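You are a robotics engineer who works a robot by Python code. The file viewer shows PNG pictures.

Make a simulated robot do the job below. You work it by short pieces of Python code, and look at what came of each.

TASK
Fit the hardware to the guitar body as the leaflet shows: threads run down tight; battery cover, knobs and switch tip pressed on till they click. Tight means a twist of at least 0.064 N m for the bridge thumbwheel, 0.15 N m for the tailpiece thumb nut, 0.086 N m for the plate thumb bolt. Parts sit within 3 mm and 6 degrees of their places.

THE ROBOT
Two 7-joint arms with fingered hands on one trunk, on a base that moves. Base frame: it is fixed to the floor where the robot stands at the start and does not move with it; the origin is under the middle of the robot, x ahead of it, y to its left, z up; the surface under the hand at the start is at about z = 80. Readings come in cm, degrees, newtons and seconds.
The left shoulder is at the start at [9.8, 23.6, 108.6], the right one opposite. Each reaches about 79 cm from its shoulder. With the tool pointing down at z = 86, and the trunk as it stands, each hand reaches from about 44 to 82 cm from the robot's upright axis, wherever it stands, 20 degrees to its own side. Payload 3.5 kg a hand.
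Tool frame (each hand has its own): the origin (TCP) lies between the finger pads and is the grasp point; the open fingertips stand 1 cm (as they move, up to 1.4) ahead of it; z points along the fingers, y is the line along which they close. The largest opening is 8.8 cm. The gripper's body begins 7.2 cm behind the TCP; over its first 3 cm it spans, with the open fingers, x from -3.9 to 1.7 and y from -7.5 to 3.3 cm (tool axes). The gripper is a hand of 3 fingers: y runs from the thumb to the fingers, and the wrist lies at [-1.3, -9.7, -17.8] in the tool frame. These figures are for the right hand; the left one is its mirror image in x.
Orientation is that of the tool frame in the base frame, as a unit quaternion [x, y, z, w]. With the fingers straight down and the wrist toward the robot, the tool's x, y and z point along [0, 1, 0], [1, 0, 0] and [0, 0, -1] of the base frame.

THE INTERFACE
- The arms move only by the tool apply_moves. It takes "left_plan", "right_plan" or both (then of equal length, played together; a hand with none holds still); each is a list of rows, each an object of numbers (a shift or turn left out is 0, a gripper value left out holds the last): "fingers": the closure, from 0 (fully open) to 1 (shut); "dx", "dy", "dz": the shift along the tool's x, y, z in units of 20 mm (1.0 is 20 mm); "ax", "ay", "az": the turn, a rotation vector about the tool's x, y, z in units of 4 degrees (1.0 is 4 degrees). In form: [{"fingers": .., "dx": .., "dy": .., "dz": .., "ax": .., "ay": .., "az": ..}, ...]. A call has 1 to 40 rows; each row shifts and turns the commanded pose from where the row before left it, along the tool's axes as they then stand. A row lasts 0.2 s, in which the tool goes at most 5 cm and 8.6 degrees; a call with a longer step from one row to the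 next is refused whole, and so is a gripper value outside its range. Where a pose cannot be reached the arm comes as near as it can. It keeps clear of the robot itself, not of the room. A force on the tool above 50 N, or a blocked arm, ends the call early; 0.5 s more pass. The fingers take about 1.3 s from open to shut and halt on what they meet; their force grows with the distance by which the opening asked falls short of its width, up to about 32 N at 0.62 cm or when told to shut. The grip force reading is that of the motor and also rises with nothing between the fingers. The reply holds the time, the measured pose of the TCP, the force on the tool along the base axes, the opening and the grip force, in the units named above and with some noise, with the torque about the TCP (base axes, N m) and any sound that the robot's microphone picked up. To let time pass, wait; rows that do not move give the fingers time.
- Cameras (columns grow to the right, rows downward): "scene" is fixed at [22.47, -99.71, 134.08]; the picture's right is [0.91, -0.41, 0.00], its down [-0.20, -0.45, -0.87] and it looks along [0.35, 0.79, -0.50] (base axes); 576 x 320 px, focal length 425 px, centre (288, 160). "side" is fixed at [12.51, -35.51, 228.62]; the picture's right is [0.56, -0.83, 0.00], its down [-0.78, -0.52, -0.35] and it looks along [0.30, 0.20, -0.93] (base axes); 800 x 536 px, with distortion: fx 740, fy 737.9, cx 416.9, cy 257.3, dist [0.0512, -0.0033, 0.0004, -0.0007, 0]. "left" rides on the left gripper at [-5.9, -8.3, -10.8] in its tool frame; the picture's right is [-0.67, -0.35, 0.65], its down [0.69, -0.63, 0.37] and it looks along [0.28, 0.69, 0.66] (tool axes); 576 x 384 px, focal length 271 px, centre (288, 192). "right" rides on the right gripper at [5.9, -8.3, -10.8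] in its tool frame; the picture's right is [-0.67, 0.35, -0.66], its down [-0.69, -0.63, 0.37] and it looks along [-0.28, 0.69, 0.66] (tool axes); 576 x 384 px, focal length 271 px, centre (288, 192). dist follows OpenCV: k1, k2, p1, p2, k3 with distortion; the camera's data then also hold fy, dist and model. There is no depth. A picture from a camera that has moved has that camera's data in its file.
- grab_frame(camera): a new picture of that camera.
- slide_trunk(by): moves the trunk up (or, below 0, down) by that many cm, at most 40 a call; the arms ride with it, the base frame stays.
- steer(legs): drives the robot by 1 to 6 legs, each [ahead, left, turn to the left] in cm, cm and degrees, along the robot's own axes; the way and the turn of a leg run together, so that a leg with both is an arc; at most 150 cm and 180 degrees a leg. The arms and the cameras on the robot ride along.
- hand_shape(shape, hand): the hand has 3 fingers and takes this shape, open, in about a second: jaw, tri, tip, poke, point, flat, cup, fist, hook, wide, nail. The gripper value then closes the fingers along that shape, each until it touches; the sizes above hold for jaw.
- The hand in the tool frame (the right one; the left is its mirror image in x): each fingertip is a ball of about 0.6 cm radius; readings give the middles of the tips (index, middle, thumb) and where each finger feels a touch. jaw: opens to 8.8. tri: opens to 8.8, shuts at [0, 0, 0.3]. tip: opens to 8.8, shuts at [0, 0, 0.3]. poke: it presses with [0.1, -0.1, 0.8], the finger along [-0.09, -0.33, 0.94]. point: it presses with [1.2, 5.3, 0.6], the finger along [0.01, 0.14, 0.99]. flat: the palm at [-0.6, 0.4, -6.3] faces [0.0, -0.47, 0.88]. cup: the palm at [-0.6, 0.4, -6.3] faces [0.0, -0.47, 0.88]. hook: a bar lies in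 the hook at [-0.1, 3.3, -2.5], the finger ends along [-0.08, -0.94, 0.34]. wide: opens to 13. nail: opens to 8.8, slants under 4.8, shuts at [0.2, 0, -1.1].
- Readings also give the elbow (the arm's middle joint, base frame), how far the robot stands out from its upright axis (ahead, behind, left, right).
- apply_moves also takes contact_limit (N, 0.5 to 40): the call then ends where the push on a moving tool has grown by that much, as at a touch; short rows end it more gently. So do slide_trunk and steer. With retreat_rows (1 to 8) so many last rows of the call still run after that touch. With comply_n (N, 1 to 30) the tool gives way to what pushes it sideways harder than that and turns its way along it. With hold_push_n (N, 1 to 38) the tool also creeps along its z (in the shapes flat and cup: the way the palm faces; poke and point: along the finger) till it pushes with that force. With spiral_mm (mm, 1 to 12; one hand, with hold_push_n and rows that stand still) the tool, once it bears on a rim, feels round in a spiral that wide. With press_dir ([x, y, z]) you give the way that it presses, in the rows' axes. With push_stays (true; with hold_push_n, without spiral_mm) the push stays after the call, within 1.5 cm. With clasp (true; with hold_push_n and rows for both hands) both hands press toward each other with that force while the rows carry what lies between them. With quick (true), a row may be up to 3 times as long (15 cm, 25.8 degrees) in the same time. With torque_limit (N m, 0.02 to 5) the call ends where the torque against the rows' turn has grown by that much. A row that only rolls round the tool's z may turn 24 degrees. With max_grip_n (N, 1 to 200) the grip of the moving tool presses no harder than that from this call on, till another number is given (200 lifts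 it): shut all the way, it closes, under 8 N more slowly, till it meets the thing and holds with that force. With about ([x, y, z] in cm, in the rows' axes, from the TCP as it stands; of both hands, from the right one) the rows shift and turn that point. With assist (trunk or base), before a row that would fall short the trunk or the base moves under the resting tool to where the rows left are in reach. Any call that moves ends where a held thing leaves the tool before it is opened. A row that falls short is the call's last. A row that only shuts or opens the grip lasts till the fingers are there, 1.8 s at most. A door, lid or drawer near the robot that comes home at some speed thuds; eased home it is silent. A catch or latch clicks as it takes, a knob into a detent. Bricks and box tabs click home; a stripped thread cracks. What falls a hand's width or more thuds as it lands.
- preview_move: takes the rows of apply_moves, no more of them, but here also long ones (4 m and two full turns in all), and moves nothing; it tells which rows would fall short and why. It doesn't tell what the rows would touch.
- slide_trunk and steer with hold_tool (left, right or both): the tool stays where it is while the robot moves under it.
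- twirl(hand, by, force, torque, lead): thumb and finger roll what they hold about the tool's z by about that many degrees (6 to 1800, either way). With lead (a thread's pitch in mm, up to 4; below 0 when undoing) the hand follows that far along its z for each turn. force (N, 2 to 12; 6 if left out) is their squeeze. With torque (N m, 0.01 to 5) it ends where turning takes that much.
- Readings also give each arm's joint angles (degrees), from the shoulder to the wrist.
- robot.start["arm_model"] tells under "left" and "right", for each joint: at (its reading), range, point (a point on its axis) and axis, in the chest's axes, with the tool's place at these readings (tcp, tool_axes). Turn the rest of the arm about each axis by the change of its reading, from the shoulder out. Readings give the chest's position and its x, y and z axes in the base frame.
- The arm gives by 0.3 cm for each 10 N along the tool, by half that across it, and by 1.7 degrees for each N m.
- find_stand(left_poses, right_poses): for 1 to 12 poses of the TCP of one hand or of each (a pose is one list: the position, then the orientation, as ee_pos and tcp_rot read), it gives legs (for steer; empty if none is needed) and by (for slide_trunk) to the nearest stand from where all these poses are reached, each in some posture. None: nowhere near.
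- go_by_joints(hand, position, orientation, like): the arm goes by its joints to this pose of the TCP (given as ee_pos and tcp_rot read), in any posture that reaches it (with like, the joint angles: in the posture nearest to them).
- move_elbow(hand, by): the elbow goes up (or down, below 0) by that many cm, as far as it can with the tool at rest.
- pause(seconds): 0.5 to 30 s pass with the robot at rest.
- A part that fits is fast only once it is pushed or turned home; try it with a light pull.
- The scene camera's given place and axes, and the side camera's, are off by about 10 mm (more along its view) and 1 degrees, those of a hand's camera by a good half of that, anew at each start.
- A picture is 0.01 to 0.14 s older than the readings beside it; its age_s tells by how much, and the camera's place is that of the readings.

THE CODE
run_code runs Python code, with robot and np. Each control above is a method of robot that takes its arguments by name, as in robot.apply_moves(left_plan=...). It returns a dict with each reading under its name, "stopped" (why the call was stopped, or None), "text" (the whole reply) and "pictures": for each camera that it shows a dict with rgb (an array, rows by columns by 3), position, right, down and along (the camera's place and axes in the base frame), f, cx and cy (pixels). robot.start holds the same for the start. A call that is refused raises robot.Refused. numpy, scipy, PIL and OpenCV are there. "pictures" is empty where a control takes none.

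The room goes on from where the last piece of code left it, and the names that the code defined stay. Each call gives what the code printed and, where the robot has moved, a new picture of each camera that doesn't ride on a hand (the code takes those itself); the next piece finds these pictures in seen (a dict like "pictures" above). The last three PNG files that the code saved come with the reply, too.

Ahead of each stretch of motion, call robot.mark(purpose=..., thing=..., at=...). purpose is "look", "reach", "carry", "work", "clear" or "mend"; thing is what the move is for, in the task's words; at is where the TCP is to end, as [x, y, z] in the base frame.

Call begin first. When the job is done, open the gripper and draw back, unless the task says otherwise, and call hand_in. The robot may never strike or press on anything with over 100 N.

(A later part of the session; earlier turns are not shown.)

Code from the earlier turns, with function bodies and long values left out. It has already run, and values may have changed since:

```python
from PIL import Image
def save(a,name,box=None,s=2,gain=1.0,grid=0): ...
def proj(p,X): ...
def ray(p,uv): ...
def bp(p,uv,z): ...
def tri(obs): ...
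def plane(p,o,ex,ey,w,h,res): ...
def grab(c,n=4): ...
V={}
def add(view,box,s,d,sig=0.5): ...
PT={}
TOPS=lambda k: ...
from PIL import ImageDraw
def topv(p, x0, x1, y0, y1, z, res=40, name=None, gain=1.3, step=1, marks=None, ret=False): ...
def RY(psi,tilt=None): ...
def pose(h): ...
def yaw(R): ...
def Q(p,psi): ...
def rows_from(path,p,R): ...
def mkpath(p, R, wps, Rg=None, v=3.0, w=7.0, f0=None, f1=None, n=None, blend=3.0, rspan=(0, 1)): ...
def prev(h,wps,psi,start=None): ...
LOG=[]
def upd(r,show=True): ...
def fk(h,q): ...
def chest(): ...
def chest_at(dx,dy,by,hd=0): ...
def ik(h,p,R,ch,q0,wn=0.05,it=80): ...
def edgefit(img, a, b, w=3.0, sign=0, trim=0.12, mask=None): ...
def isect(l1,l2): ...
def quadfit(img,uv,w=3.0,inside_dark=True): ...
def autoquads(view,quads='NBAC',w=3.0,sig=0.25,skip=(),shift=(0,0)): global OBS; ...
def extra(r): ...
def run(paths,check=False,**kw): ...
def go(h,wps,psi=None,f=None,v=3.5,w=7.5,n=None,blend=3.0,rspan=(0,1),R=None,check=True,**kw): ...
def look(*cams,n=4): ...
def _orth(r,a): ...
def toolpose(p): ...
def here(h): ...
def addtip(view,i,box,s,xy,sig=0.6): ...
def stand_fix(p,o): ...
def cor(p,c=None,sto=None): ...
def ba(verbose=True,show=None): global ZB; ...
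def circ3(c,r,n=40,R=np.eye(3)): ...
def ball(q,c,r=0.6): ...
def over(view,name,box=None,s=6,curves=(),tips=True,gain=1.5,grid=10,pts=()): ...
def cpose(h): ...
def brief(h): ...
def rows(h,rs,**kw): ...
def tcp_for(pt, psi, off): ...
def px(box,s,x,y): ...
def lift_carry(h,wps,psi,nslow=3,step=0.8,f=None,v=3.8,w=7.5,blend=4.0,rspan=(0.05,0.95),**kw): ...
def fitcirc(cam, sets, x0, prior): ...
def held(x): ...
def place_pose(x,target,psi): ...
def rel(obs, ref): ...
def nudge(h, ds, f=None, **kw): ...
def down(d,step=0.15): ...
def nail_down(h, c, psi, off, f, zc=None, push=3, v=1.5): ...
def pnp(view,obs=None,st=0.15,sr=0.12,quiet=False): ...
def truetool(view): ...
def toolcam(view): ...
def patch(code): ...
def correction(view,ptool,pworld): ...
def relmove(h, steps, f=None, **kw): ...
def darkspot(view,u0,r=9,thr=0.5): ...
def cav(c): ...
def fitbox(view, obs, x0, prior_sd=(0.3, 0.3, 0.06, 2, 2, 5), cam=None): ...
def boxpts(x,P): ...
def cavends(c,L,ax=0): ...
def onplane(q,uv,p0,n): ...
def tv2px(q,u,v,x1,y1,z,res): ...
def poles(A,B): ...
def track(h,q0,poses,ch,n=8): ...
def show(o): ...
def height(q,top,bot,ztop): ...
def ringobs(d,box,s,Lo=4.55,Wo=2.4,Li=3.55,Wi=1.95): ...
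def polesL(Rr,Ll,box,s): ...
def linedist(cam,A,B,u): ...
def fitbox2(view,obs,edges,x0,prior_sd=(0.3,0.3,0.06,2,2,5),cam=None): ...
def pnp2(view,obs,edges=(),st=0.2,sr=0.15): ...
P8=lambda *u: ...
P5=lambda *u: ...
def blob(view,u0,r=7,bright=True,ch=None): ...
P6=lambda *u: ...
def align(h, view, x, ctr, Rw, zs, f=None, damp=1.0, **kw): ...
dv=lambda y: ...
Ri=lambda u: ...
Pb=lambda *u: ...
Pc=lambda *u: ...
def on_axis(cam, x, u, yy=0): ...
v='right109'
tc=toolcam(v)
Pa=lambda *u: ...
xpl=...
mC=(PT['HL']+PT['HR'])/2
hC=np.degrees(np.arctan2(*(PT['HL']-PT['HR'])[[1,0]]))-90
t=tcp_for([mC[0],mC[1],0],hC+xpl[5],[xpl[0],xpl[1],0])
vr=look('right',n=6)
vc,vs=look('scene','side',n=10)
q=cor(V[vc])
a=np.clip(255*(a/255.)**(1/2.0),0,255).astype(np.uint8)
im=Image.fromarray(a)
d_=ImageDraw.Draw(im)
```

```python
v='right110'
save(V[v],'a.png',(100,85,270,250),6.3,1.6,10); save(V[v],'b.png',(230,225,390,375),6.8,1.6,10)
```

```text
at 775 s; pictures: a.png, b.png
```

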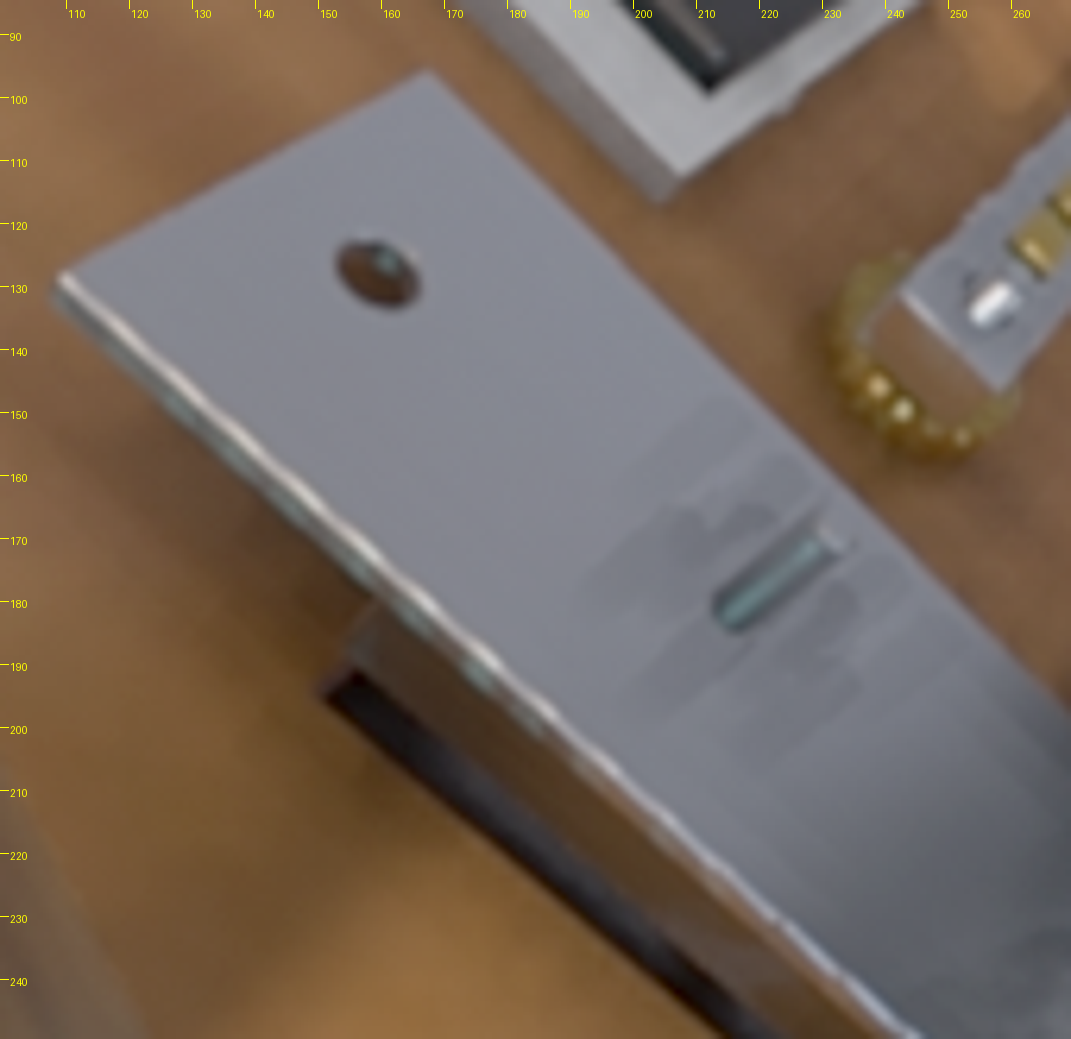

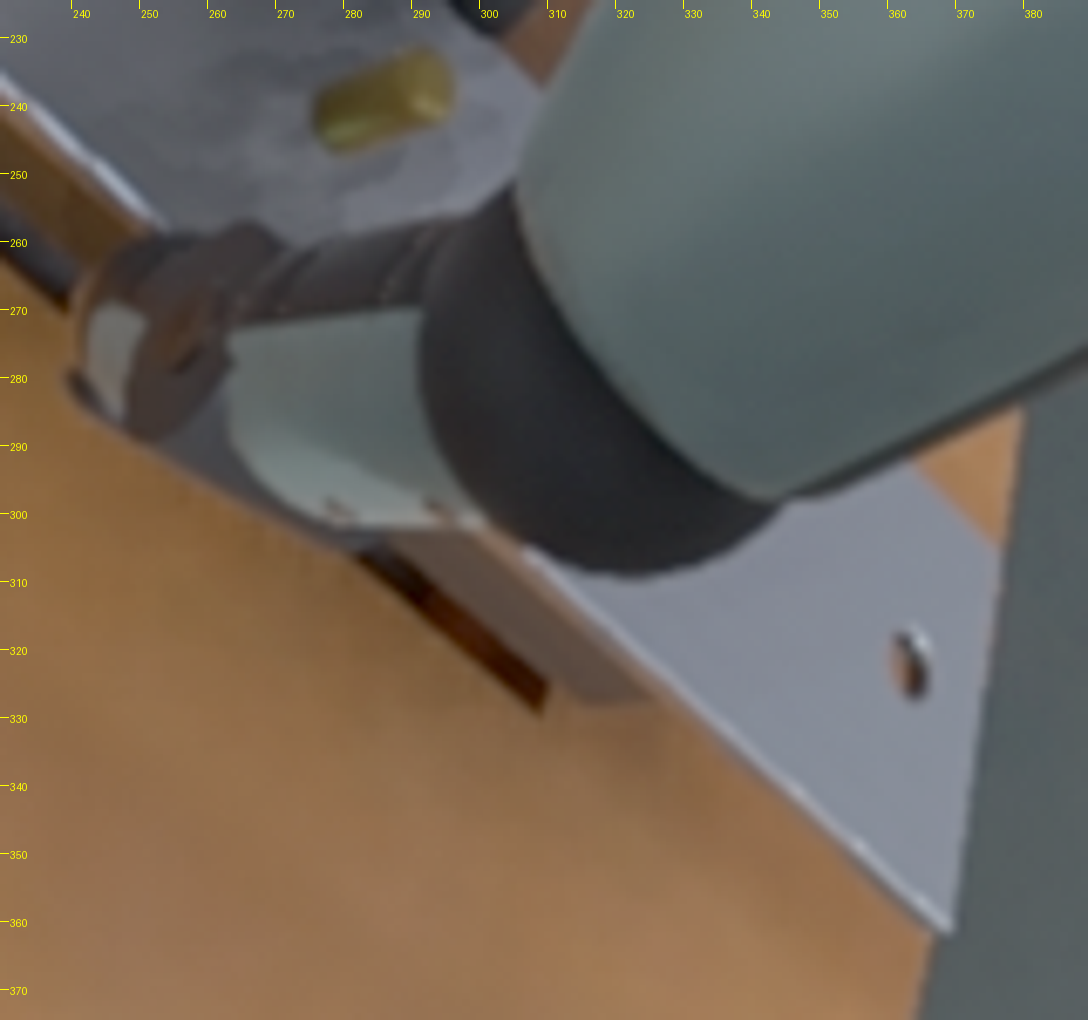

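```python
Pa=lambda *u:px((100,85),6.3,*u); Pb=lambda *u:px((230,225),6.8,*u)
xpl=fitbox2(v,[((8.5,-1.7,0),Pa(57,273)),((8.5,1.7,0),Pa(428,66)),((7.5,0,0),Pa(378,274)),((-7.5,0,0),Pb(912,663)),((-8.5,-1.7,0),Pb(955,932)),((-8.5,1.7,0),Pb(1003,553)),((4.2,0,0),Pa(734,611)),((-0.22,0,0),Pb(342,122))],[((8.5,1.7,0),(-8.5,1.7,0),Pa(1068,713)),((8.5,1.7,0),(-8.5,1.7,0),Pb(912,461))],[0,0,0.1,0,0,0],(0.5,0.5,0.4,2,2,5))
tc=toolcam(v)
for yy in (-1.1,-1.15,-1.2): print('box',on_axis(tc,xpl,Pa(345,658),yy),on_axis(tc,xpl,Pb(580,706),yy))
pnp2(v,[('Cnl',Pa(316,690)),('Cnr',Pb(541,718)),('tft',px((240,100),6.5,661,213)),('bnt',Pa(1003,291))],[('Cnl','Cnr',Pb(66,314))],st=0.25,sr=0.15)
w=[PT['HL'],PT['HR']]
d,a=correction(v,boxpts(xpl,[(7.5,0,2.1),(-7.5,0,2.1)]),w); correction(v,boxpts(xpl,[(7.5,0,0),(-7.5,0,0)]),w)
tp,R=truetool(v); print(tp,[(tp+R@q_).round(2) for q_ in boxpts(xpl,[(6,0,2.1),(-6,0,2.1)])])
```

```text
fit [-0.1  -0.12  0.09  0.7  -0.1   0.5 ] sd [0.01 0.02 0.02 0.49 0.2  0.15] res [-0.4  0.   0.1  0.4  0.3 -0.2  0.1  0.1 -0.1  0.3 -0.2 -0.3  0.  -0.   0.1 -0.2 -0.3 -0. ]
box [ 5.89 -1.1   2.24] [-6.03 -1.1   2.23]
box [ 5.88 -1.15  2.15] [-5.95 -1.15  2.14]
box [ 5.88 -1.2   2.06] [-5.87 -1.2   2.05]
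right110 pnp shift [-0.15  0.07 -0.01] rot [ 0.02 -0.06  0.07] res [-0.4  0.6 -0.2 -0.3 -0.3  0.7  1.7 -1.2  0.1]
now [[44.46, -6.47, 86.25], [45.18, -21.46, 86.29]] want [[44.58, -6.63, 85.46], [45.4, -21.6, 85.47]] shift [ 0.18 -0.15  0.  ] turn 0.39
now [[44.48, -6.47, 88.35], [45.2, -21.45, 88.39]] want [[44.58, -6.63, 85.46], [45.4, -21.6, 85.47]] shift [ 0.16 -0.16  0.  ] turn 0.39
[ 44.95 -13.85  88.46] [array([44.53, -7.97, 86.25]), array([ 45.1 , -19.96,  86.29])]
at 775 s; pictures: none, as the robot has not moved
```

```python
r=relmove('right',[((0.11,-0.1,-0.25),0.25),((0.06,-0.05,-0.3),0.14)])
vr=look('right',n=6); save(V[vr],'a.png',(130,160,330,340),5.4,1.7,10)
```

```text
right t=775.9 pos [ 45.32 -13.99  87.82] (read [45.25, -14.11, 87.79] ) yaw 3.8 tilt [-0.  -0.2] F [1.0, -0.7, -1.5] T [-0.02, 0.03, -0.03] w 2.93 grip 10.1 tips [[0.43, 1.86, 0.29], [-0.84, 2.05, 0.26], [-0.04, -2.22, 0.28]] q [133, 49, -92, 127, 100, -94, 136] el [38.0, -43.0, 114.0]
  >> right_touch: [[0.48, 1.58, 0.29], [-0.85, 1.58, 0.22], [0.08, -1.71, 0.18]]
  >> right joints allow a turn about the tool's z of: [70.0, -140.0]
views ['right112']
at 776 s; pictures: scene, side, a.png
```

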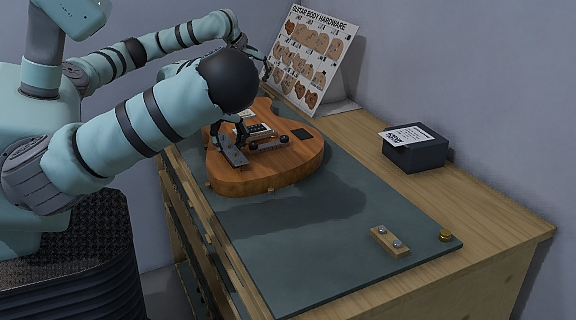

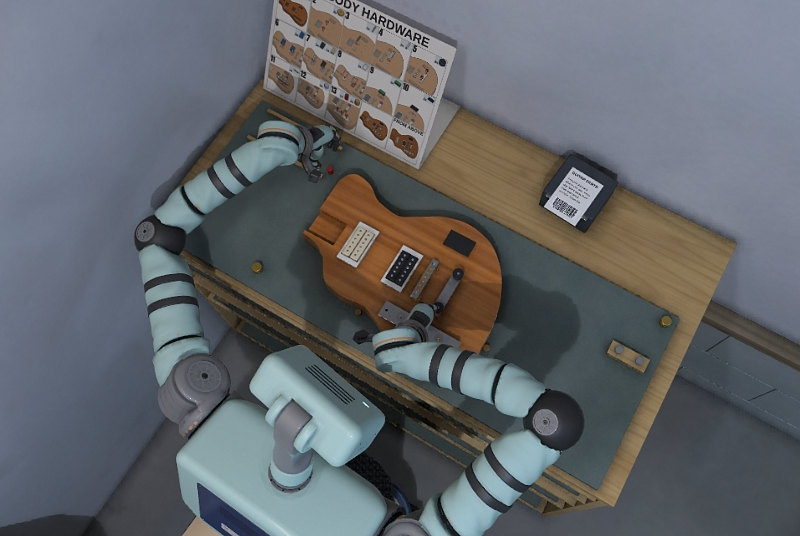

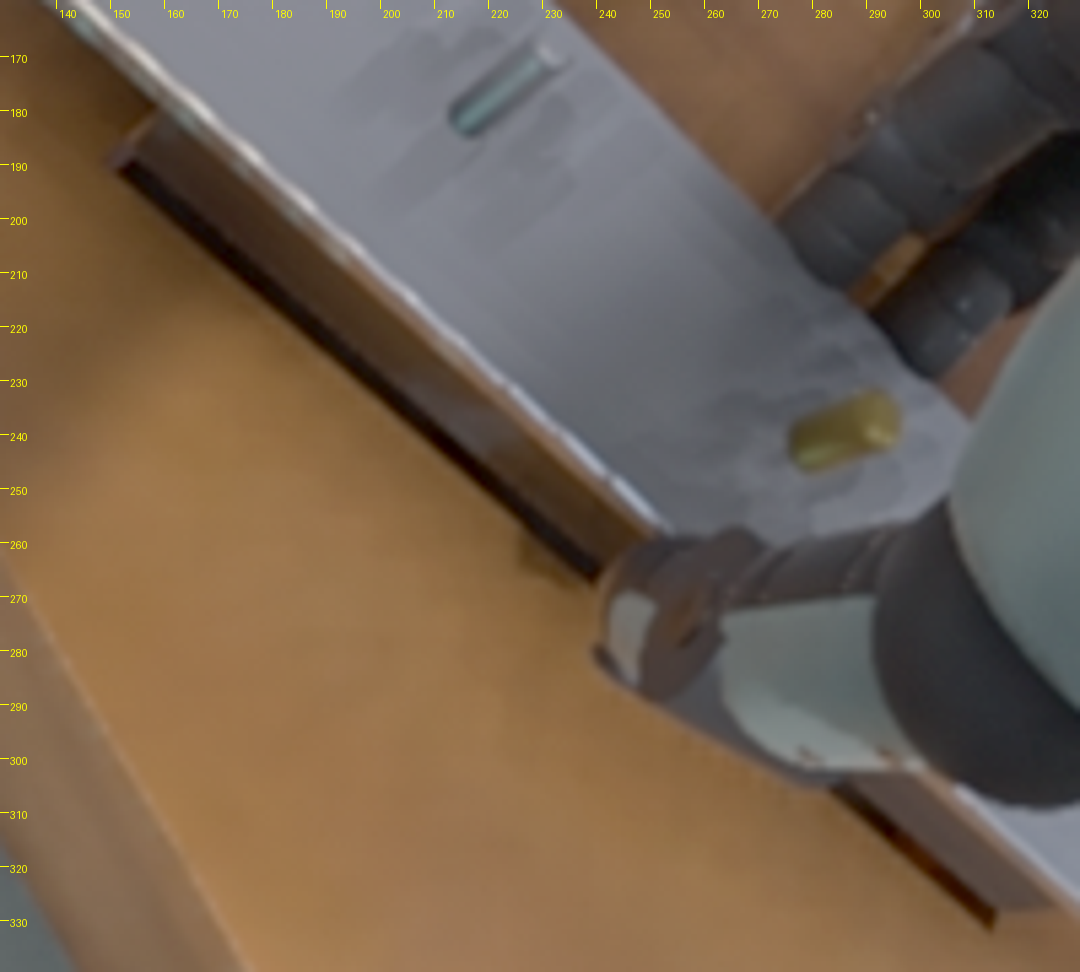

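```python
v='right112'; Pa=lambda *u:px((130,160),5.4,*u)
V[v]['stud']=blob(v,proj(cor(V[v]),PT['tft'])[0],5)
pnp2(v,[('Cnl',Pa(104,158)),('Cnr',Pa(991,934)),('tft',V[v]['stud'])],[('Cnl','Cnr',Pa(594,588))],st=0.25,sr=0.15)
d,a=correction(v,boxpts(xpl,[(7.5,0,2.1),(-7.5,0,2.1)]),w)
d=np.clip(d,-0.1,0.1)
r=relmove('right',[((d[0],d[1],-0.06),np.clip(a,-0.3,0.3))]+[((0,0,-0.12),0)]*3+[((0,0,-0.2),0)]*5,contact_limit=3.0)
vr=look('right',n=5); save(V[vr],'a.png',(90,80,390,380),3.6,1.7,10)
```

```text
right112 pnp shift [-0.09 -0.   -0.05] rot [-0.09 -0.09 -0.12] res [-0.3 -0.   0.5  0.  -0.5  0.4 -0.3]
now [[44.62, -6.63, 85.53], [45.49, -21.61, 85.62]] want [[44.58, -6.63, 85.46], [45.4, -21.6, 85.47]] shift [-0.06  0.    0.  ] turn -0.17
right t=778.0 pos [ 45.22 -14.02  86.54] (read [45.26, -14.02, 86.37] ) yaw 3.7 tilt [-0.  -0.3] F [-0.7, 0.7, -0.5] T [0.04, -0.02, -0.02] w 2.93 grip 10.4 tips [[0.43, 1.86, 0.29], [-0.86, 1.99, 0.26], [-0.04, -2.22, 0.28]] q [132, 48, -93, 127, 98, -94, 137] el [38.0, -43.0, 114.0]
  >> right_touch: [[0.49, 1.64, 0.37], [-0.82, 1.58, 0.4], [0.0, -1.76, 0.19]]
  >> right joints allow a turn about the tool's z of: [70.0, -150.0]
views ['right113']
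at 778 s; pictures: scene, side, a.png
```

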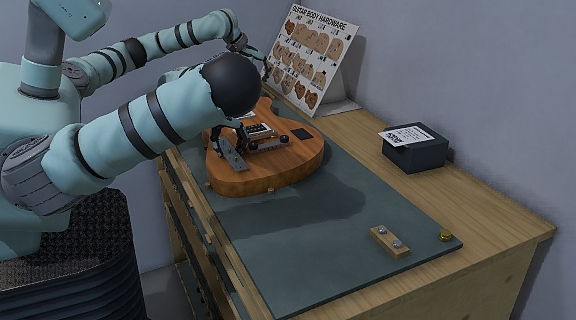

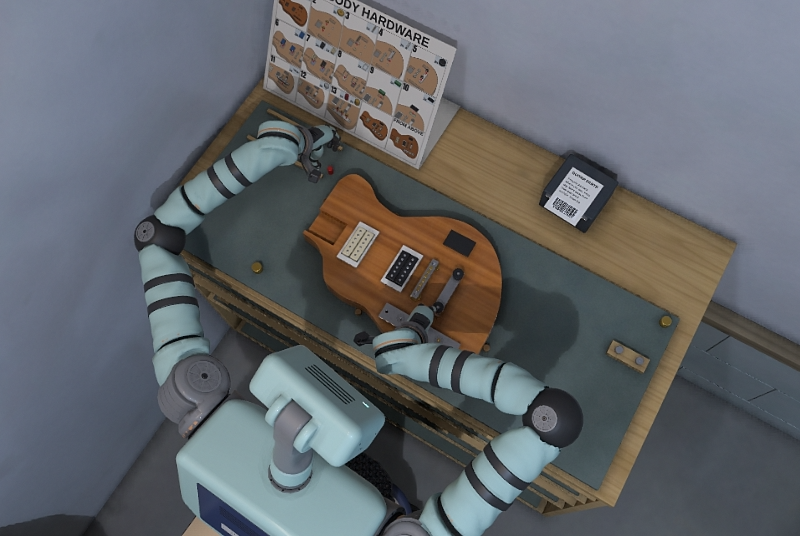

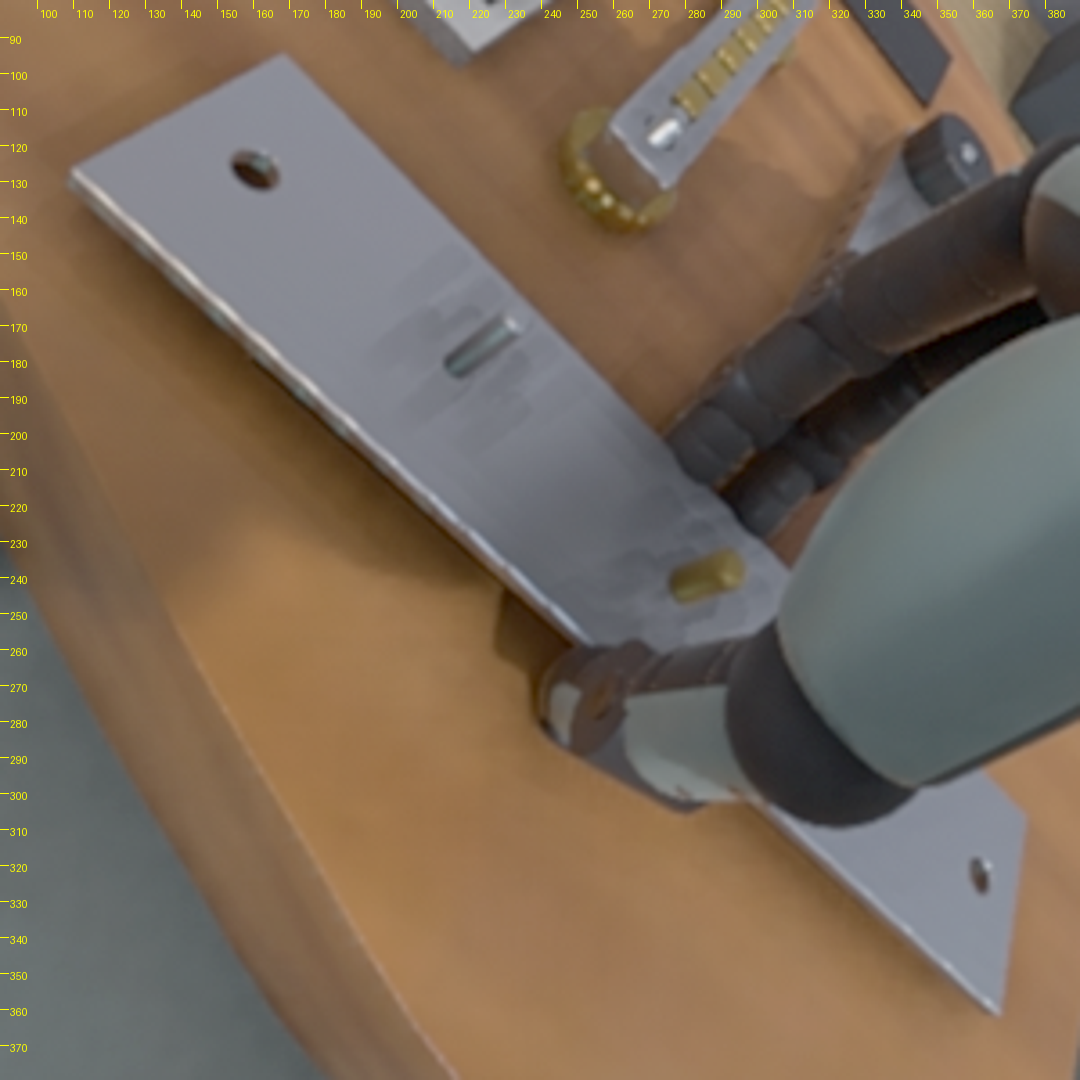

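```python
r=rows('right',[dict(fingers=0.62),dict(fingers=0.57),dict(fingers=0.53),{}])
vr,vs=look('right','side',n=6); save(V[vr],'a.png',(90,80,390,380),3.6,1.7,10)
topv(V[vs],60,69,-57,-45,83.45,res=85,name='b.png',gain=1.5)
save(V['scene111'],'c.png',(362,218,418,266),18,1.6,10)
```

```text
right t=779.8 pos [ 45.09 -14.16  86.5 ] (read [45.16, -14.05, 86.35] ) yaw 3.8 tilt [ 0.  -0.3] F [-3.0, -0.9, 0.8] T [-0.01, 0.0, -0.03] w 4.22 grip 0.0 tips [[0.5, 2.73, 0.33], [-0.84, 2.51, 0.24], [-0.05, -2.87, 0.31]] q [132, 48, -93, 128, 98, -94, 137] el [38.0, -43.0, 114.0]
  >> left_mean force: [-0.03, -0.03, -0.1]
  >> right_mean force: [-1.55, 0.17, 1.08]
  >> right_touch: [[0.78, 2.96, 1.07], [-0.93, 4.57, -1.39], [0.28, -3.17, 0.92]]
  >> right joints allow a turn about the tool's z of: [70.0, -150.0]
views ['right114', 'side114']
at 780 s; pictures: scene, side, a.png, b.png, c.png
```

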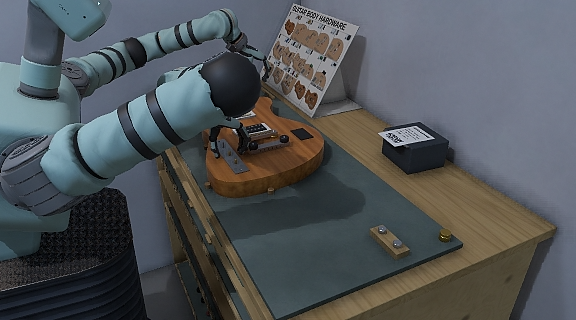

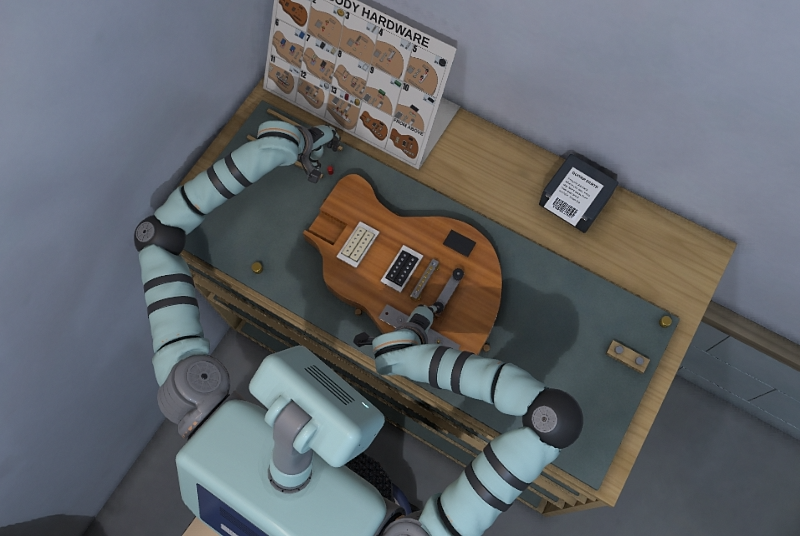

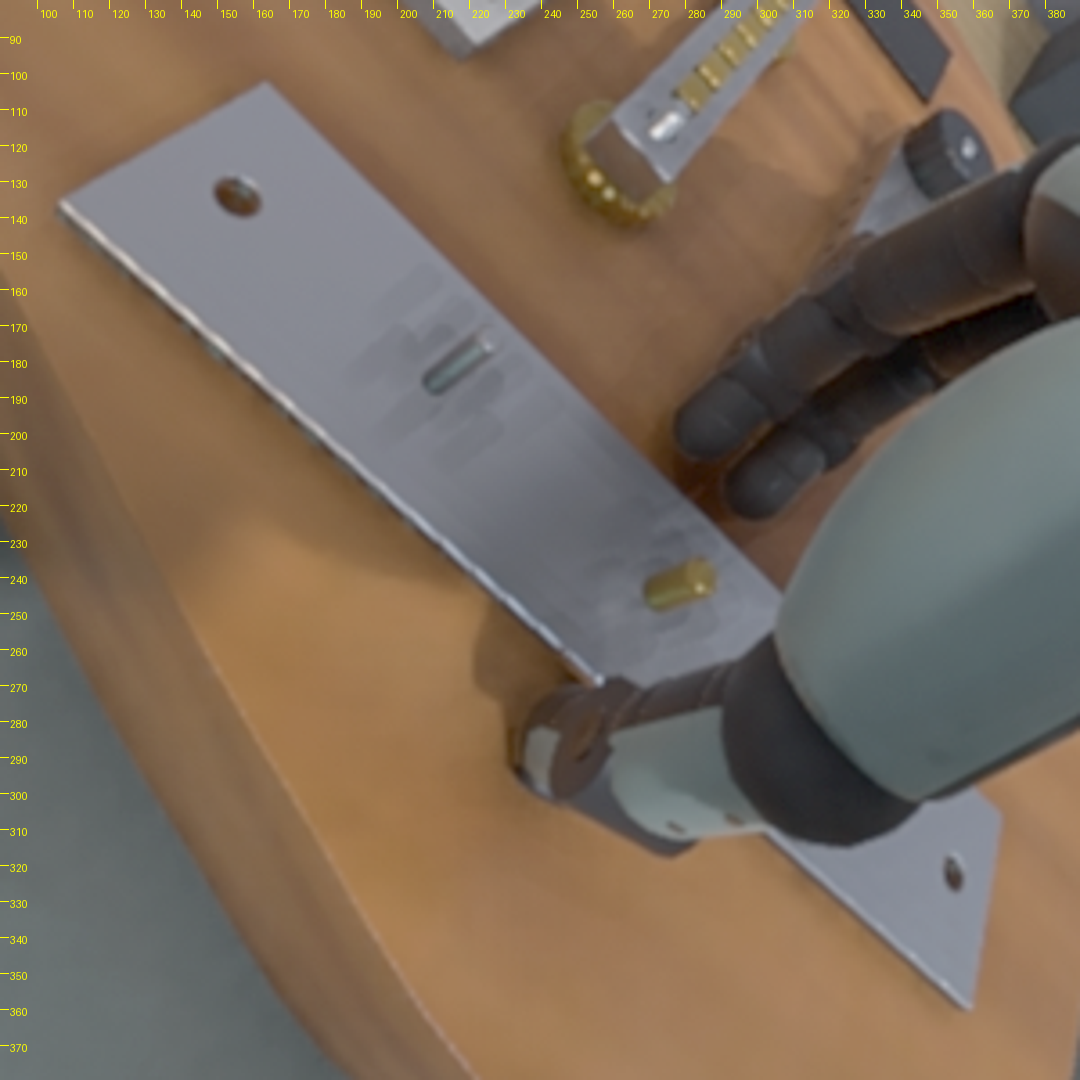

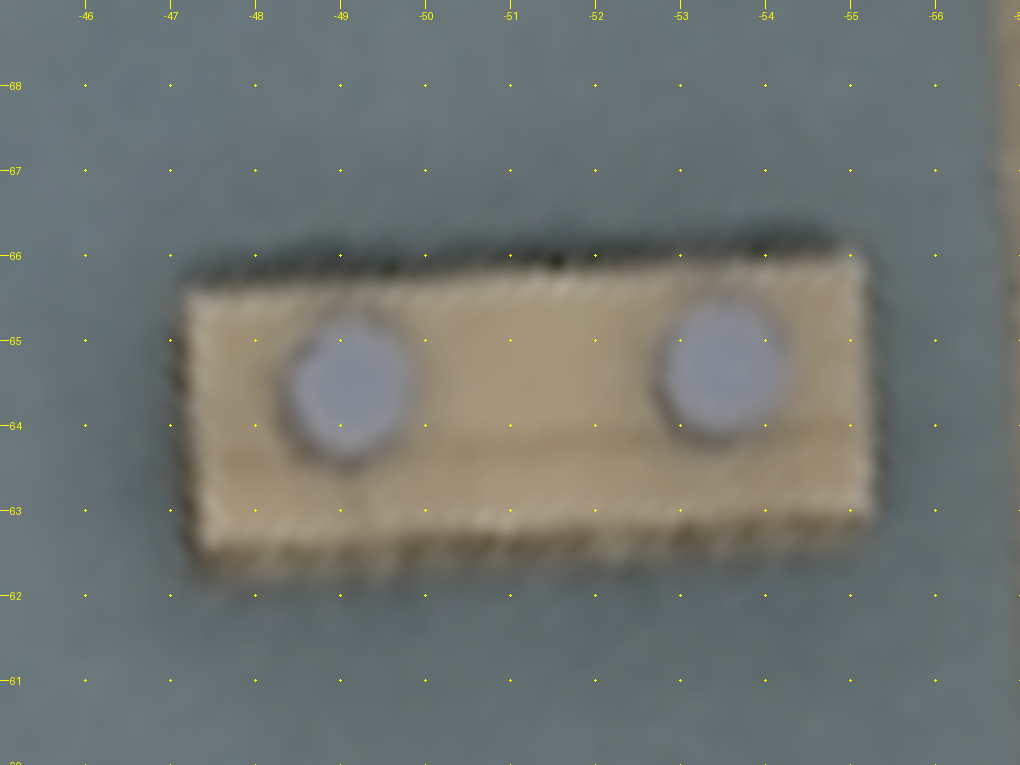

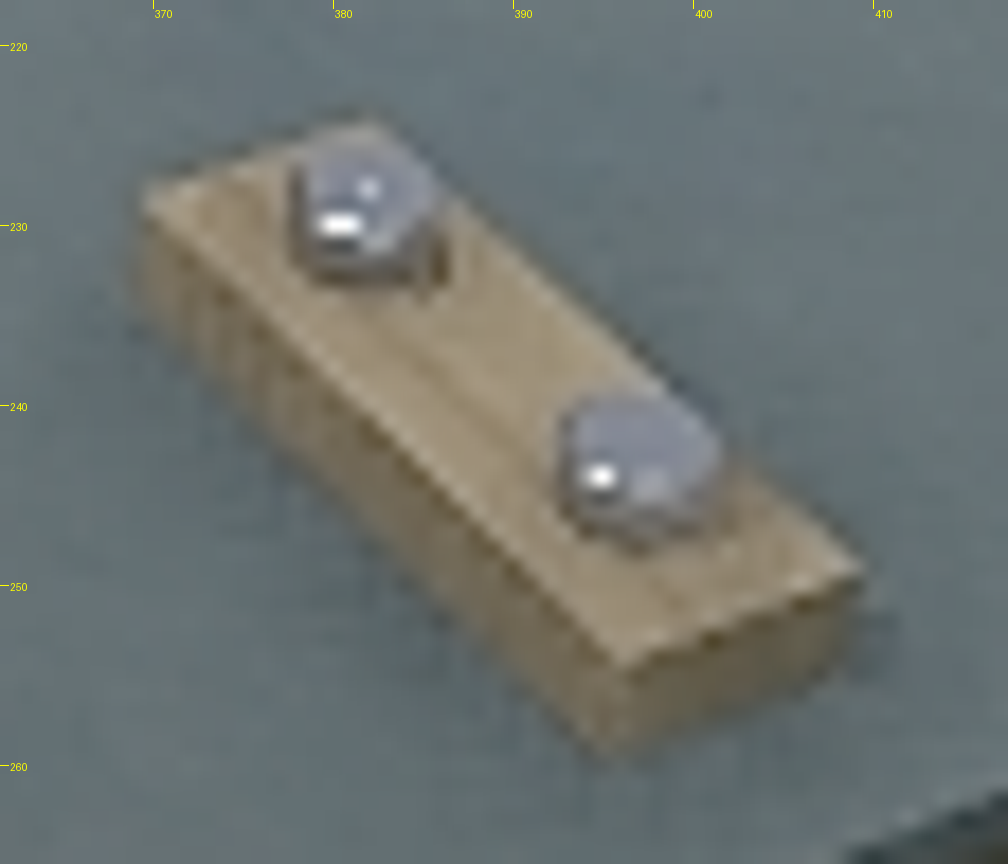

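```python
v='right114'; Pa=lambda *u:px((90,80),3.6,*u)
xpl=fitbox2(v,[((8.5,-1.7,0),Pa(59,201)),((8.5,1.7,0),Pa(265,80)),((7.5,0,0),Pa(238,196)),((-7.5,0,0),Pa(954,872)),((-8.5,-1.7,0),Pa(973,1007)),((-8.5,1.7,0),Pa(1003,816)),((4.2,0,0),Pa(433,383)),((-0.22,0,0),Pa(658,596))],[((8.5,1.7,0),(-8.5,1.7,0),Pa(783,595))],[0,0,0.7,0,0,0],(0.5,0.5,0.4,2,2,5))
p,R=toolpose(V[v]); print([(p+R@q_).round(2) for q_ in boxpts(xpl,[(7.5,0,0),(-7.5,0,0),(0,1.7,0),(0,-1.7,0)])])
qs=cor(V['side114']); qc=cor(V['scene111']); Pc=lambda *u:px((362,218),18,*u)
for nm,a,b in [('blk nl',(203,546),(142,198)),('blk nr',(873,512),(624,668)),('blk fr',(862,250),(865,568)),('bolt1',(350,384),(369,196)),('bolt2',(726,366),(640,446))]:
    print(nm,*tri([(qs,tv2px(qs,*a,69,-45,83.45,85)),(qc,Pc(*b))]))
for l in LOG:
    t_=l['text']
    if 'twirl' in t_ or 'rolled' in t_ or 'stroke' in t_:
        print(round(l['time_s']),[x_ for x_ in t_.split('\n') if any(w_ in x_ for w_ in('roll','stroke','twirl','heard','stopped'))], l.get('left_shape'),l.get('right_shape'),l['right_ee_pos'],l['left_ee_pos'])
```

```text
fit [-0.09 -0.08  0.71  0.37  0.22  0.39] sd [0.01 0.02 0.02 0.55 0.21 0.16] res [-0.5 -0.1  0.3  0.4 -0.   0.3 -0.1 -0.1 -0.2  0.8 -0.1 -0.7  0.5 -0.1  0.2 -0.6  0. ]
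[array([44.57, -6.78, 85.77]), array([ 45.47, -21.75,  85.8 ]), array([ 46.71, -14.16,  85.78]), array([ 43.32, -14.37,  85.8 ])]
blk nl [ 62.87 -47.46  82.61] [array([ 0., -0.]), array([-0.,  0.])]
blk nr [ 63.32 -55.41  82.51] [array([ 0.1, -0.1]), array([-0.1,  0. ])]
blk fr [ 66.36 -55.25  82.61] [array([-0.,  0.]), array([ 0.1, -0. ])]
bolt1 [ 64.51 -49.13  83.36] [array([-0.,  0.]), array([ 0., -0.])]
bolt2 [ 64.72 -53.55  83.4 ] [array([ 0., -0.]), array([-0.1,  0. ])]
87 ['fingers rolled: 973.0', 'strokes: 30'] nail jaw [51.69, -31.41, 105.44] [58.52, -8.93, 85.11]
118 ['fingers rolled: 178.0', 'strokes: 8', 'stopped: the twist at the wrist rose to the torque asked for'] nail jaw [51.69, -31.4, 105.44] [58.49, -8.94, 85.04]
208 ['fingers rolled: 986.0', 'strokes: 30'] nail jaw [51.61, -31.41, 105.53] [51.13, -9.03, 85.08]
240 ['fingers rolled: 295.0', 'strokes: 9', 'stopped: the twist at the wrist rose to the torque asked for'] nail jaw [51.61, -31.41, 105.52] [51.13, -9.2, 85.61]
410 ['fingers rolled: 1356.0', 'strokes: 33'] jaw tip [58.0, -13.36, 87.53] [56.22, 32.32, 89.99]
541 ['fingers rolled: 1381.0', 'strokes: 34', 'stopped: the grip shut on nothing'] jaw tip [49.78, -13.93, 87.69] [56.01, 32.24, 90.0]
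at 780 s; pictures: none, as the robot has not moved
```

```python
for l in LOG:
    if 290<l['time_s']<590:
        t_=l['text']; ex_=[x_ for x_ in t_.split('\n') if x_.startswith(('right_touch','stopped','heard','fingers rolled','strokes','right_mean','twist','sank','right hand')) or 'torque' in x_.split(':')[0] and 'wrist' not in x_]
        print(round(l['time_s']),l['right_shape'],np.round(l['right_ee_pos'],2).tolist(),'w',l['right_gripper_width'],'g',l['right_finger_force'],'F',np.array(l['right_contact_force']).tolist(),'Tz',l['right_wrist_torque'][2],'tips',np.array(l['right_fingertips']).tolist(),[e[:130] for e in ex_ if not e.startswith('right_mean')])
```

```text
]']
295 jaw [54.81, -14.48, 86.37] w 1.55 g 11.3 F [0.1, -0.5, -1.2] Tz 0.03 tips [[0.44, 1.25, 0.38], [-0.93, 1.32, 0.3], [0.05, -1.49, 0.21]] ['right_touch: [[0.41, 0.85, 0.42], [-0.87, 0.86, 0.3], [0.0, -1.09, 0.16]]', "stopped in row 17 (right hand): the force on the tool changed by as much as was asked; the commanded pose now lies on the row's li"]
296 jaw [54.78, -14.52, 86.33] w 3.49 g 1.2 F [0.5, 0.3, 1.5] Tz 0.0 tips [[0.5, 2.51, 0.25], [-0.99, 2.32, 0.28], [0.0, -2.27, 0.18]] ['right_touch: [-, [-0.61, 2.23, 0.96], -]']
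301 jaw [57.87, -28.01, 88.8] w 6.3 g 0.0 F [-0.8, 0.5, 0.0] Tz -0.01 tips [[0.51, 3.55, 0.38], [-0.91, 3.63, 0.15], [-0.01, -3.79, 0.31]] []
302 tip [57.86, -28.01, 88.82] w 7.65 g 0.1 F [0.1, -0.1, -0.1] Tz 0.01 tips [[-0.05, 4.88, 0.13], [-0.82, -0.27, -3.83], [0.01, -5.0, 0.1]] []
310 tip [57.85, -27.88, 82.23] w 3.36 g 0.1 F [0.1, -1.1, -0.2] Tz -0.02 tips [[0.04, 2.29, 0.37], [-0.84, -0.34, -3.98], [0.01, -2.38, 0.33]] []
310 tip [57.86, -27.89, 82.26] w 1.99 g 0.1 F [-0.1, 0.4, 0.5] Tz 0.0 tips [[0.01, 1.69, 0.41], [-0.84, -0.34, -3.98], [-0.03, -1.72, 0.28]] ['right_touch: [[0.15, 1.59, 0.74], -, [-0.16, -1.08, 0.29]]']
313 tip [59.0, -14.1, 89.7] w 1.99 g 3.9 F [-0.3, 0.4, 0.0] Tz -0.02 tips [[-0.05, 1.5, 0.3], [-0.71, -0.33, -4.79], [-0.02, -1.59, 0.23]] ['right_touch: [[-0.08, 1.1, 0.31], -, [-0.24, -1.07, 0.19]]']
314 tip [58.9, -14.29, 88.99] w 1.99 g 3.6 F [-0.5, 0.4, -0.5] Tz 0.0 tips [[-0.05, 1.5, 0.3], [-0.62, -0.26, -4.76], [-0.02, -1.59, 0.23]] ['right_touch: [[-0.1, 1.1, 0.3], -, [-0.19, -1.08, 0.11]]']
317 tip [58.7, -14.16, 87.89] w 1.87 g 4.4 F [1.3, 0.7, 0.4] Tz -0.02 tips [[0.03, 1.42, 0.29], [-0.62, -0.26, -4.76], [0.07, -1.53, 0.11]] ['right_touch: [[0.02, 1.11, 0.26], -, [-0.13, -1.02, 0.17]]', "stopped in row 12 (right hand): the force on the tool changed by as much as was asked; the commanded pose now lies on the row's li"]
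318 tip [59.06, -14.36, 88.02] w 2.65 g 0.1 F [-0.1, -0.3, -0.2] Tz 0.01 tips [[-0.08, 2.0, 0.42], [-0.77, -0.3, -3.96], [-0.01, -2.06, 0.36]] []
410 tip [58.0, -13.36, 87.53] w 2.56 g 0.0 F [0.8, -0.7, -0.1] Tz 0.01 tips [[-0.08, 2.0, 0.42], [-0.84, -0.29, -3.97], [0.03, -1.98, 0.2]] ['fingers rolled: 1356.0', 'strokes: 33']
412 tip [58.98, -14.46, 90.31] w 2.56 g 0.0 F [0.0, 0.4, 0.6] Tz -0.01 tips [[-0.08, 2.0, 0.42], [-0.84, -0.29, -3.97], [0.03, -1.98, 0.2]] []
413 tri [58.97, -14.43, 90.34] w 8.04 g 0.1 F [0.3, -0.2, 0.2] Tz -0.02 tips [[0.73, 4.85, 0.2], [-0.84, 4.55, 0.41], [-0.01, -4.9, 0.08]] []
415 tri [58.97, -14.43, 90.35] w 3.14 g 0.0 F [0.4, 0.9, 0.4] Tz 0.0 tips [[0.83, 2.25, 0.4], [-0.83, 2.31, 0.34], [0.06, -2.32, 0.29]] []
416 tri [58.96, -14.33, 87.63] w 3.46 g 0.0 F [0.0, 0.1, -0.3] Tz -0.04 tips [[0.76, 2.38, 0.34], [-0.83, 2.31, 0.34], [0.07, -2.36, 0.21]] []
418 tri [58.98, -14.17, 87.62] w 1.33 g 24.1 F [-1.6, -0.4, 0.1] Tz -0.03 tips [[0.86, 1.13, 0.22], [-0.94, 1.15, 0.17], [0.12, -1.5, 0.12]] ['right_touch: [[0.73, 0.76, 0.32], [-0.74, 0.93, 0.2], [-0.01, -1.12, 0.18]]']
422 tri [58.86, -14.26, 87.52] w 1.2 g 24.5 F [-2.3, -0.7, -0.7] Tz 0.22 tips [[0.64, 1.01, 0.33], [-0.92, 1.18, 0.28], [-0.31, -1.45, 0.23]] ['right_touch: [[0.4, 0.94, 0.23], [-0.64, 1.03, 0.54], [-0.16, -1.08, 0.25]]', 'stopped in row 17 (right hand): the torque grew by the amount asked; the commanded pose is now the measured one']
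423 tri [58.86, -14.26, 87.52] w 1.2 g 24.2 F [-3.3, 0.7, 1.5] Tz 0.22 tips [[0.64, 1.01, 0.33], [-0.92, 1.18, 0.28], [-0.31, -1.45, 0.23]] ['right_touch: [[0.45, 0.87, 0.26], [-0.61, 1.0, 0.6], [-0.24, -1.12, 0.17]]']
424 tri [58.88, -14.25, 87.6] w 3.29 g 0.1 F [-0.6, 0.1, 0.4] Tz 0.02 tips [[0.65, 2.15, 0.19], [-0.71, 2.2, 0.31], [-0.07, -2.31, 0.11]] []
428 tri [60.05, -44.69, 86.63] w 5.9 g 0.0 F [-0.4, 0.1, -0.1] Tz 0.02 tips [[0.75, 3.64, 0.36], [-0.77, 3.59, 0.27], [-0.11, -3.68, 0.23]] []
428 tip [60.05, -44.69, 86.63] w 8.81 g 0.2 F [-0.1, 0.0, -0.3] Tz -0.01 tips [[0.01, 4.93, 0.18], [-0.7, -0.26, -3.83], [0.04, -4.94, 0.16]] []
430 tip [60.17, -44.74, 82.34] w 3.39 g 0.1 F [-0.9, -0.1, 0.4] Tz -0.01 tips [[0.07, 2.22, 0.31], [-0.68, -0.29, -3.95], [0.1, -2.24, 0.2]] []
432 tip [60.17, -44.73, 82.34] w 1.92 g 7.8 F [0.1, -0.2, -0.1] Tz -0.05 tips [[-0.01, 1.51, 0.21], [-0.66, -0.34, -4.51], [0.01, -1.49, 0.11]] ['right_touch: [[0.13, 1.13, 0.32], -, [-0.08, -1.15, 0.18]]']
436 tip [50.69, -14.51, 89.08] w 1.88 g 8.2 F [0.5, -0.2, -0.5] Tz 0.02 tips [[-0.01, 1.51, 0.21], [-0.73, -0.19, -4.91], [0.01, -1.49, 0.11]] ['right_touch: [[0.06, 1.05, 0.26], -, [-0.12, -0.95, 0.17]]']
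439 tip [50.89, -14.96, 88.16] w 1.93 g 8.2 F [-1.1, 0.7, 0.2] Tz 0.02 tips [[-0.01, 1.51, 0.21], [-0.73, -0.19, -4.91], [0.04, -1.36, 0.21]] ['right_touch: [[0.1, 1.16, 0.37], -, [-0.03, -0.95, 0.15]]', "stopped in row 12 (right hand): the force on the tool changed by as much as was asked; the commanded pose now lies on the row's li"]
541 tip [49.78, -13.93, 87.69] w 0.24 g 31.4 F [-9.8, -0.8, -0.5] Tz -0.07 tips [[0.29, -0.61, -0.1], [-0.62, -0.29, -4.29], [0.03, -0.67, 0.07]] ['fingers rolled: 1381.0', 'strokes: 34', 'stopped: the grip shut on nothing']
543 tip [51.0, -14.8, 90.17] w 2.54 g 0.1 F [0.5, 0.5, 0.3] Tz 0.0 tips [[-0.02, 1.84, 0.36], [-0.72, -0.29, -4.02], [0.08, -2.0, 0.3]] []
544 tri [51.01, -14.81, 90.15] w 7.64 g 0.0 F [0.4, 0.5, -0.4] Tz 0.02 tips [[0.68, 4.86, 0.17], [-0.87, 4.37, 0.36], [-0.01, -4.93, 0.08]] []
546 tri [51.0, -14.81, 90.15] w 3.42 g 0.1 F [0.5, 0.1, 0.2] Tz 0.0 tips [[0.72, 2.17, 0.36], [-0.86, 2.34, 0.3], [0.13, -2.31, 0.16]] []
547 tri [50.86, -14.91, 87.69] w 3.59 g 0.0 F [0.2, -0.3, 1.0] Tz 0.02 tips [[0.7, 2.28, 0.22], [-0.86, 2.34, 0.3], [0.0, -2.38, 0.26]] []
549 tri [50.87, -14.89, 87.64] w 1.38 g 16.9 F [0.9, 0.8, -0.2] Tz -0.02 tips [[0.79, 1.07, 0.23], [-0.76, 1.23, 0.33], [0.04, -1.46, 0.28]] ['right_touch: [[0.63, 0.88, 0.37], [-0.46, 0.98, 0.5], [-0.04, -1.13, 0.2]]']
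553 tri [50.7, -14.77, 87.72] w 1.18 g 23.8 F [0.1, -0.6, 1.7] Tz 0.18 tips [[0.37, 1.25, 0.4], [-0.99, 1.02, 0.18], [-0.12, -1.4, 0.23]] ['right_touch: [[0.23, 0.93, 0.42], [-0.76, 0.66, 0.31], [0.04, -1.03, 0.29]]', 'stopped in row 10 (right hand): the torque grew by the amount asked; the commanded pose is now the measured one']
553 tri [50.85, -14.93, 87.57] w 1.24 g 24.0 F [4.6, -1.5, 1.0] Tz 0.1 tips [[0.53, 1.26, 0.41], [-0.76, 1.06, 0.21], [-0.01, -1.43, 0.2]] ['right_touch: [[0.32, 0.89, 0.4], [-0.64, 0.9, 0.48], [0.1, -1.06, 0.21]]']
557 tri [51.03, -15.01, 87.75] w 1.02 g 24.7 F [3.7, -3.2, 0.5] Tz 0.17 tips [[1.37, 0.8, 0.29], [-0.9, 1.18, 0.15], [-0.14, -1.43, 0.29]] ['right_touch: [[1.0, 0.76, 0.32], [-0.48, 0.88, 0.67], [0.07, -1.07, 0.19]]', 'stopped in row 11 (right hand): the torque grew by the amount asked; the commanded pose is now the measured one']
558 tri [51.12, -15.19, 87.57] w 1.03 g 23.9 F [5.8, -8.0, 0.5] Tz 0.08 tips [[1.26, 0.69, 0.21], [-0.86, 0.82, 0.08], [0.3, -1.1, 0.01]] ['right_touch: [[1.18, 0.66, 0.26], [-0.58, 0.56, 0.71], [0.36, -1.16, 0.18]]']
560 tri [51.02, -15.13, 87.59] w 3.5 g 0.1 F [-0.2, -0.8, 0.9] Tz 0.01 tips [[0.66, 2.31, 0.32], [-0.64, 2.32, 0.27], [0.11, -2.39, 0.21]] []
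563 tri [70.04, -35.93, 87.76] w 6.05 g 0.0 F [0.0, -0.9, 0.6] Tz 0.0 tips [[0.7, 3.59, 0.25], [-0.63, 3.63, 0.31], [0.0, -3.77, 0.29]] []
564 jaw [70.03, -35.92, 87.79] w 8.11 g 0.2 F [0.2, -0.1, -0.5] Tz -0.01 tips [[0.57, 4.93, 0.18], [-0.95, 4.89, 0.24], [-0.03, -5.06, 0.11]] []
576 jaw [70.03, -35.91, 87.8] w 8.22 g 0.1 F [-0.4, 0.9, -0.3] Tz -0.01 tips [[0.57, 4.93, 0.18], [-0.94, 4.95, 0.38], [-0.03, -5.06, 0.11]] []
579 jaw [70.03, -35.91, 87.78] w 8.22 g 0.1 F [0.1, -0.2, 0.3] Tz 0.0 tips [[0.57, 4.93, 0.18], [-0.94, 4.95, 0.38], [-0.03, -5.06, 0.11]] ["stopped in row 5 (left hand): the force on the tool changed by as much as was asked; the commanded pose now lies on the row's line"]
585 jaw [70.03, -35.92, 87.79] w 8.22 g 0.1 F [0.2, -0.2, 0.3] Tz -0.02 tips [[0.57, 4.93, 0.18], [-0.94, 4.95, 0.38], [-0.03, -5.06, 0.11]] []
at 780 s; pictures: none, as the robot has not moved
```

```python
b1=np.array([64.48,-49.1,83.4]); b2=np.array([64.69,-53.53,83.4])
robot.mark(purpose='reach',thing='plate thumb bolt',at=[b1[0],b1[1],83.55])
p,R=here('right')
path=[(p+[-0.15,0,0.7],R,None),(p+[-0.2,0,2.2],R,None)]+mkpath(p+[-0.2,0,2.2],R,[(p[0]-0.2,p[1],91.5),(b1[0],b1[1],89.5),(b1[0],b1[1],86.0)],RY(3.0),v=3.8,f1=0.15,blend=3.5)
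r=run({'right':path},True)
r=upd(robot.hand_shape(shape='tip',hand='right'))
r=go('right',[(b1[0],b1[1],84.6)],3.0,f=0.66,n=6)
vr=look('right',n=6); over(vr,'a.png',(200,170,330,310),7.5,gain=1.6)
```

```text
right t=784.2 pos [ 64.19 -49.11  85.81] (read [64.45, -49.05, 85.49] ) yaw 2.9 tilt [0.  0.4] F [0.5, 0.5, 0.6] T [0.03, -0.02, 0.01] w 7.41 grip 0.0 tips [[0.56, 4.34, 0.38], [-0.97, 4.32, 0.22], [0.08, -4.41, 0.22]] q [103, 86, -84, 91, 100, -58, 47] el [28.0, -61.0, 107.0]
  >> right joints allow a turn about the tool's z of: [120.0, -90.0]
right t=786.8 pos [ 64.65 -49.13  84.52] (read [64.73, -49.11, 84.47] ) yaw 2.9 tilt [ 0.2 -0.3] F [0.3, 0.0, 0.5] T [0.01, 0.0, 0.01] w 2.63 grip 0.1 tips [[0.12, 1.58, 0.39], [-0.66, -0.32, -4.12], [0.08, -1.95, 0.19]] q [102, 86, -85, 91, 98, -57, 48] el [28.0, -61.0, 106.0]
  >> right joints allow a turn about the tool's z of: [120.0, -90.0]
views ['right115']
at 787 s; pictures: scene, side, a.png
```

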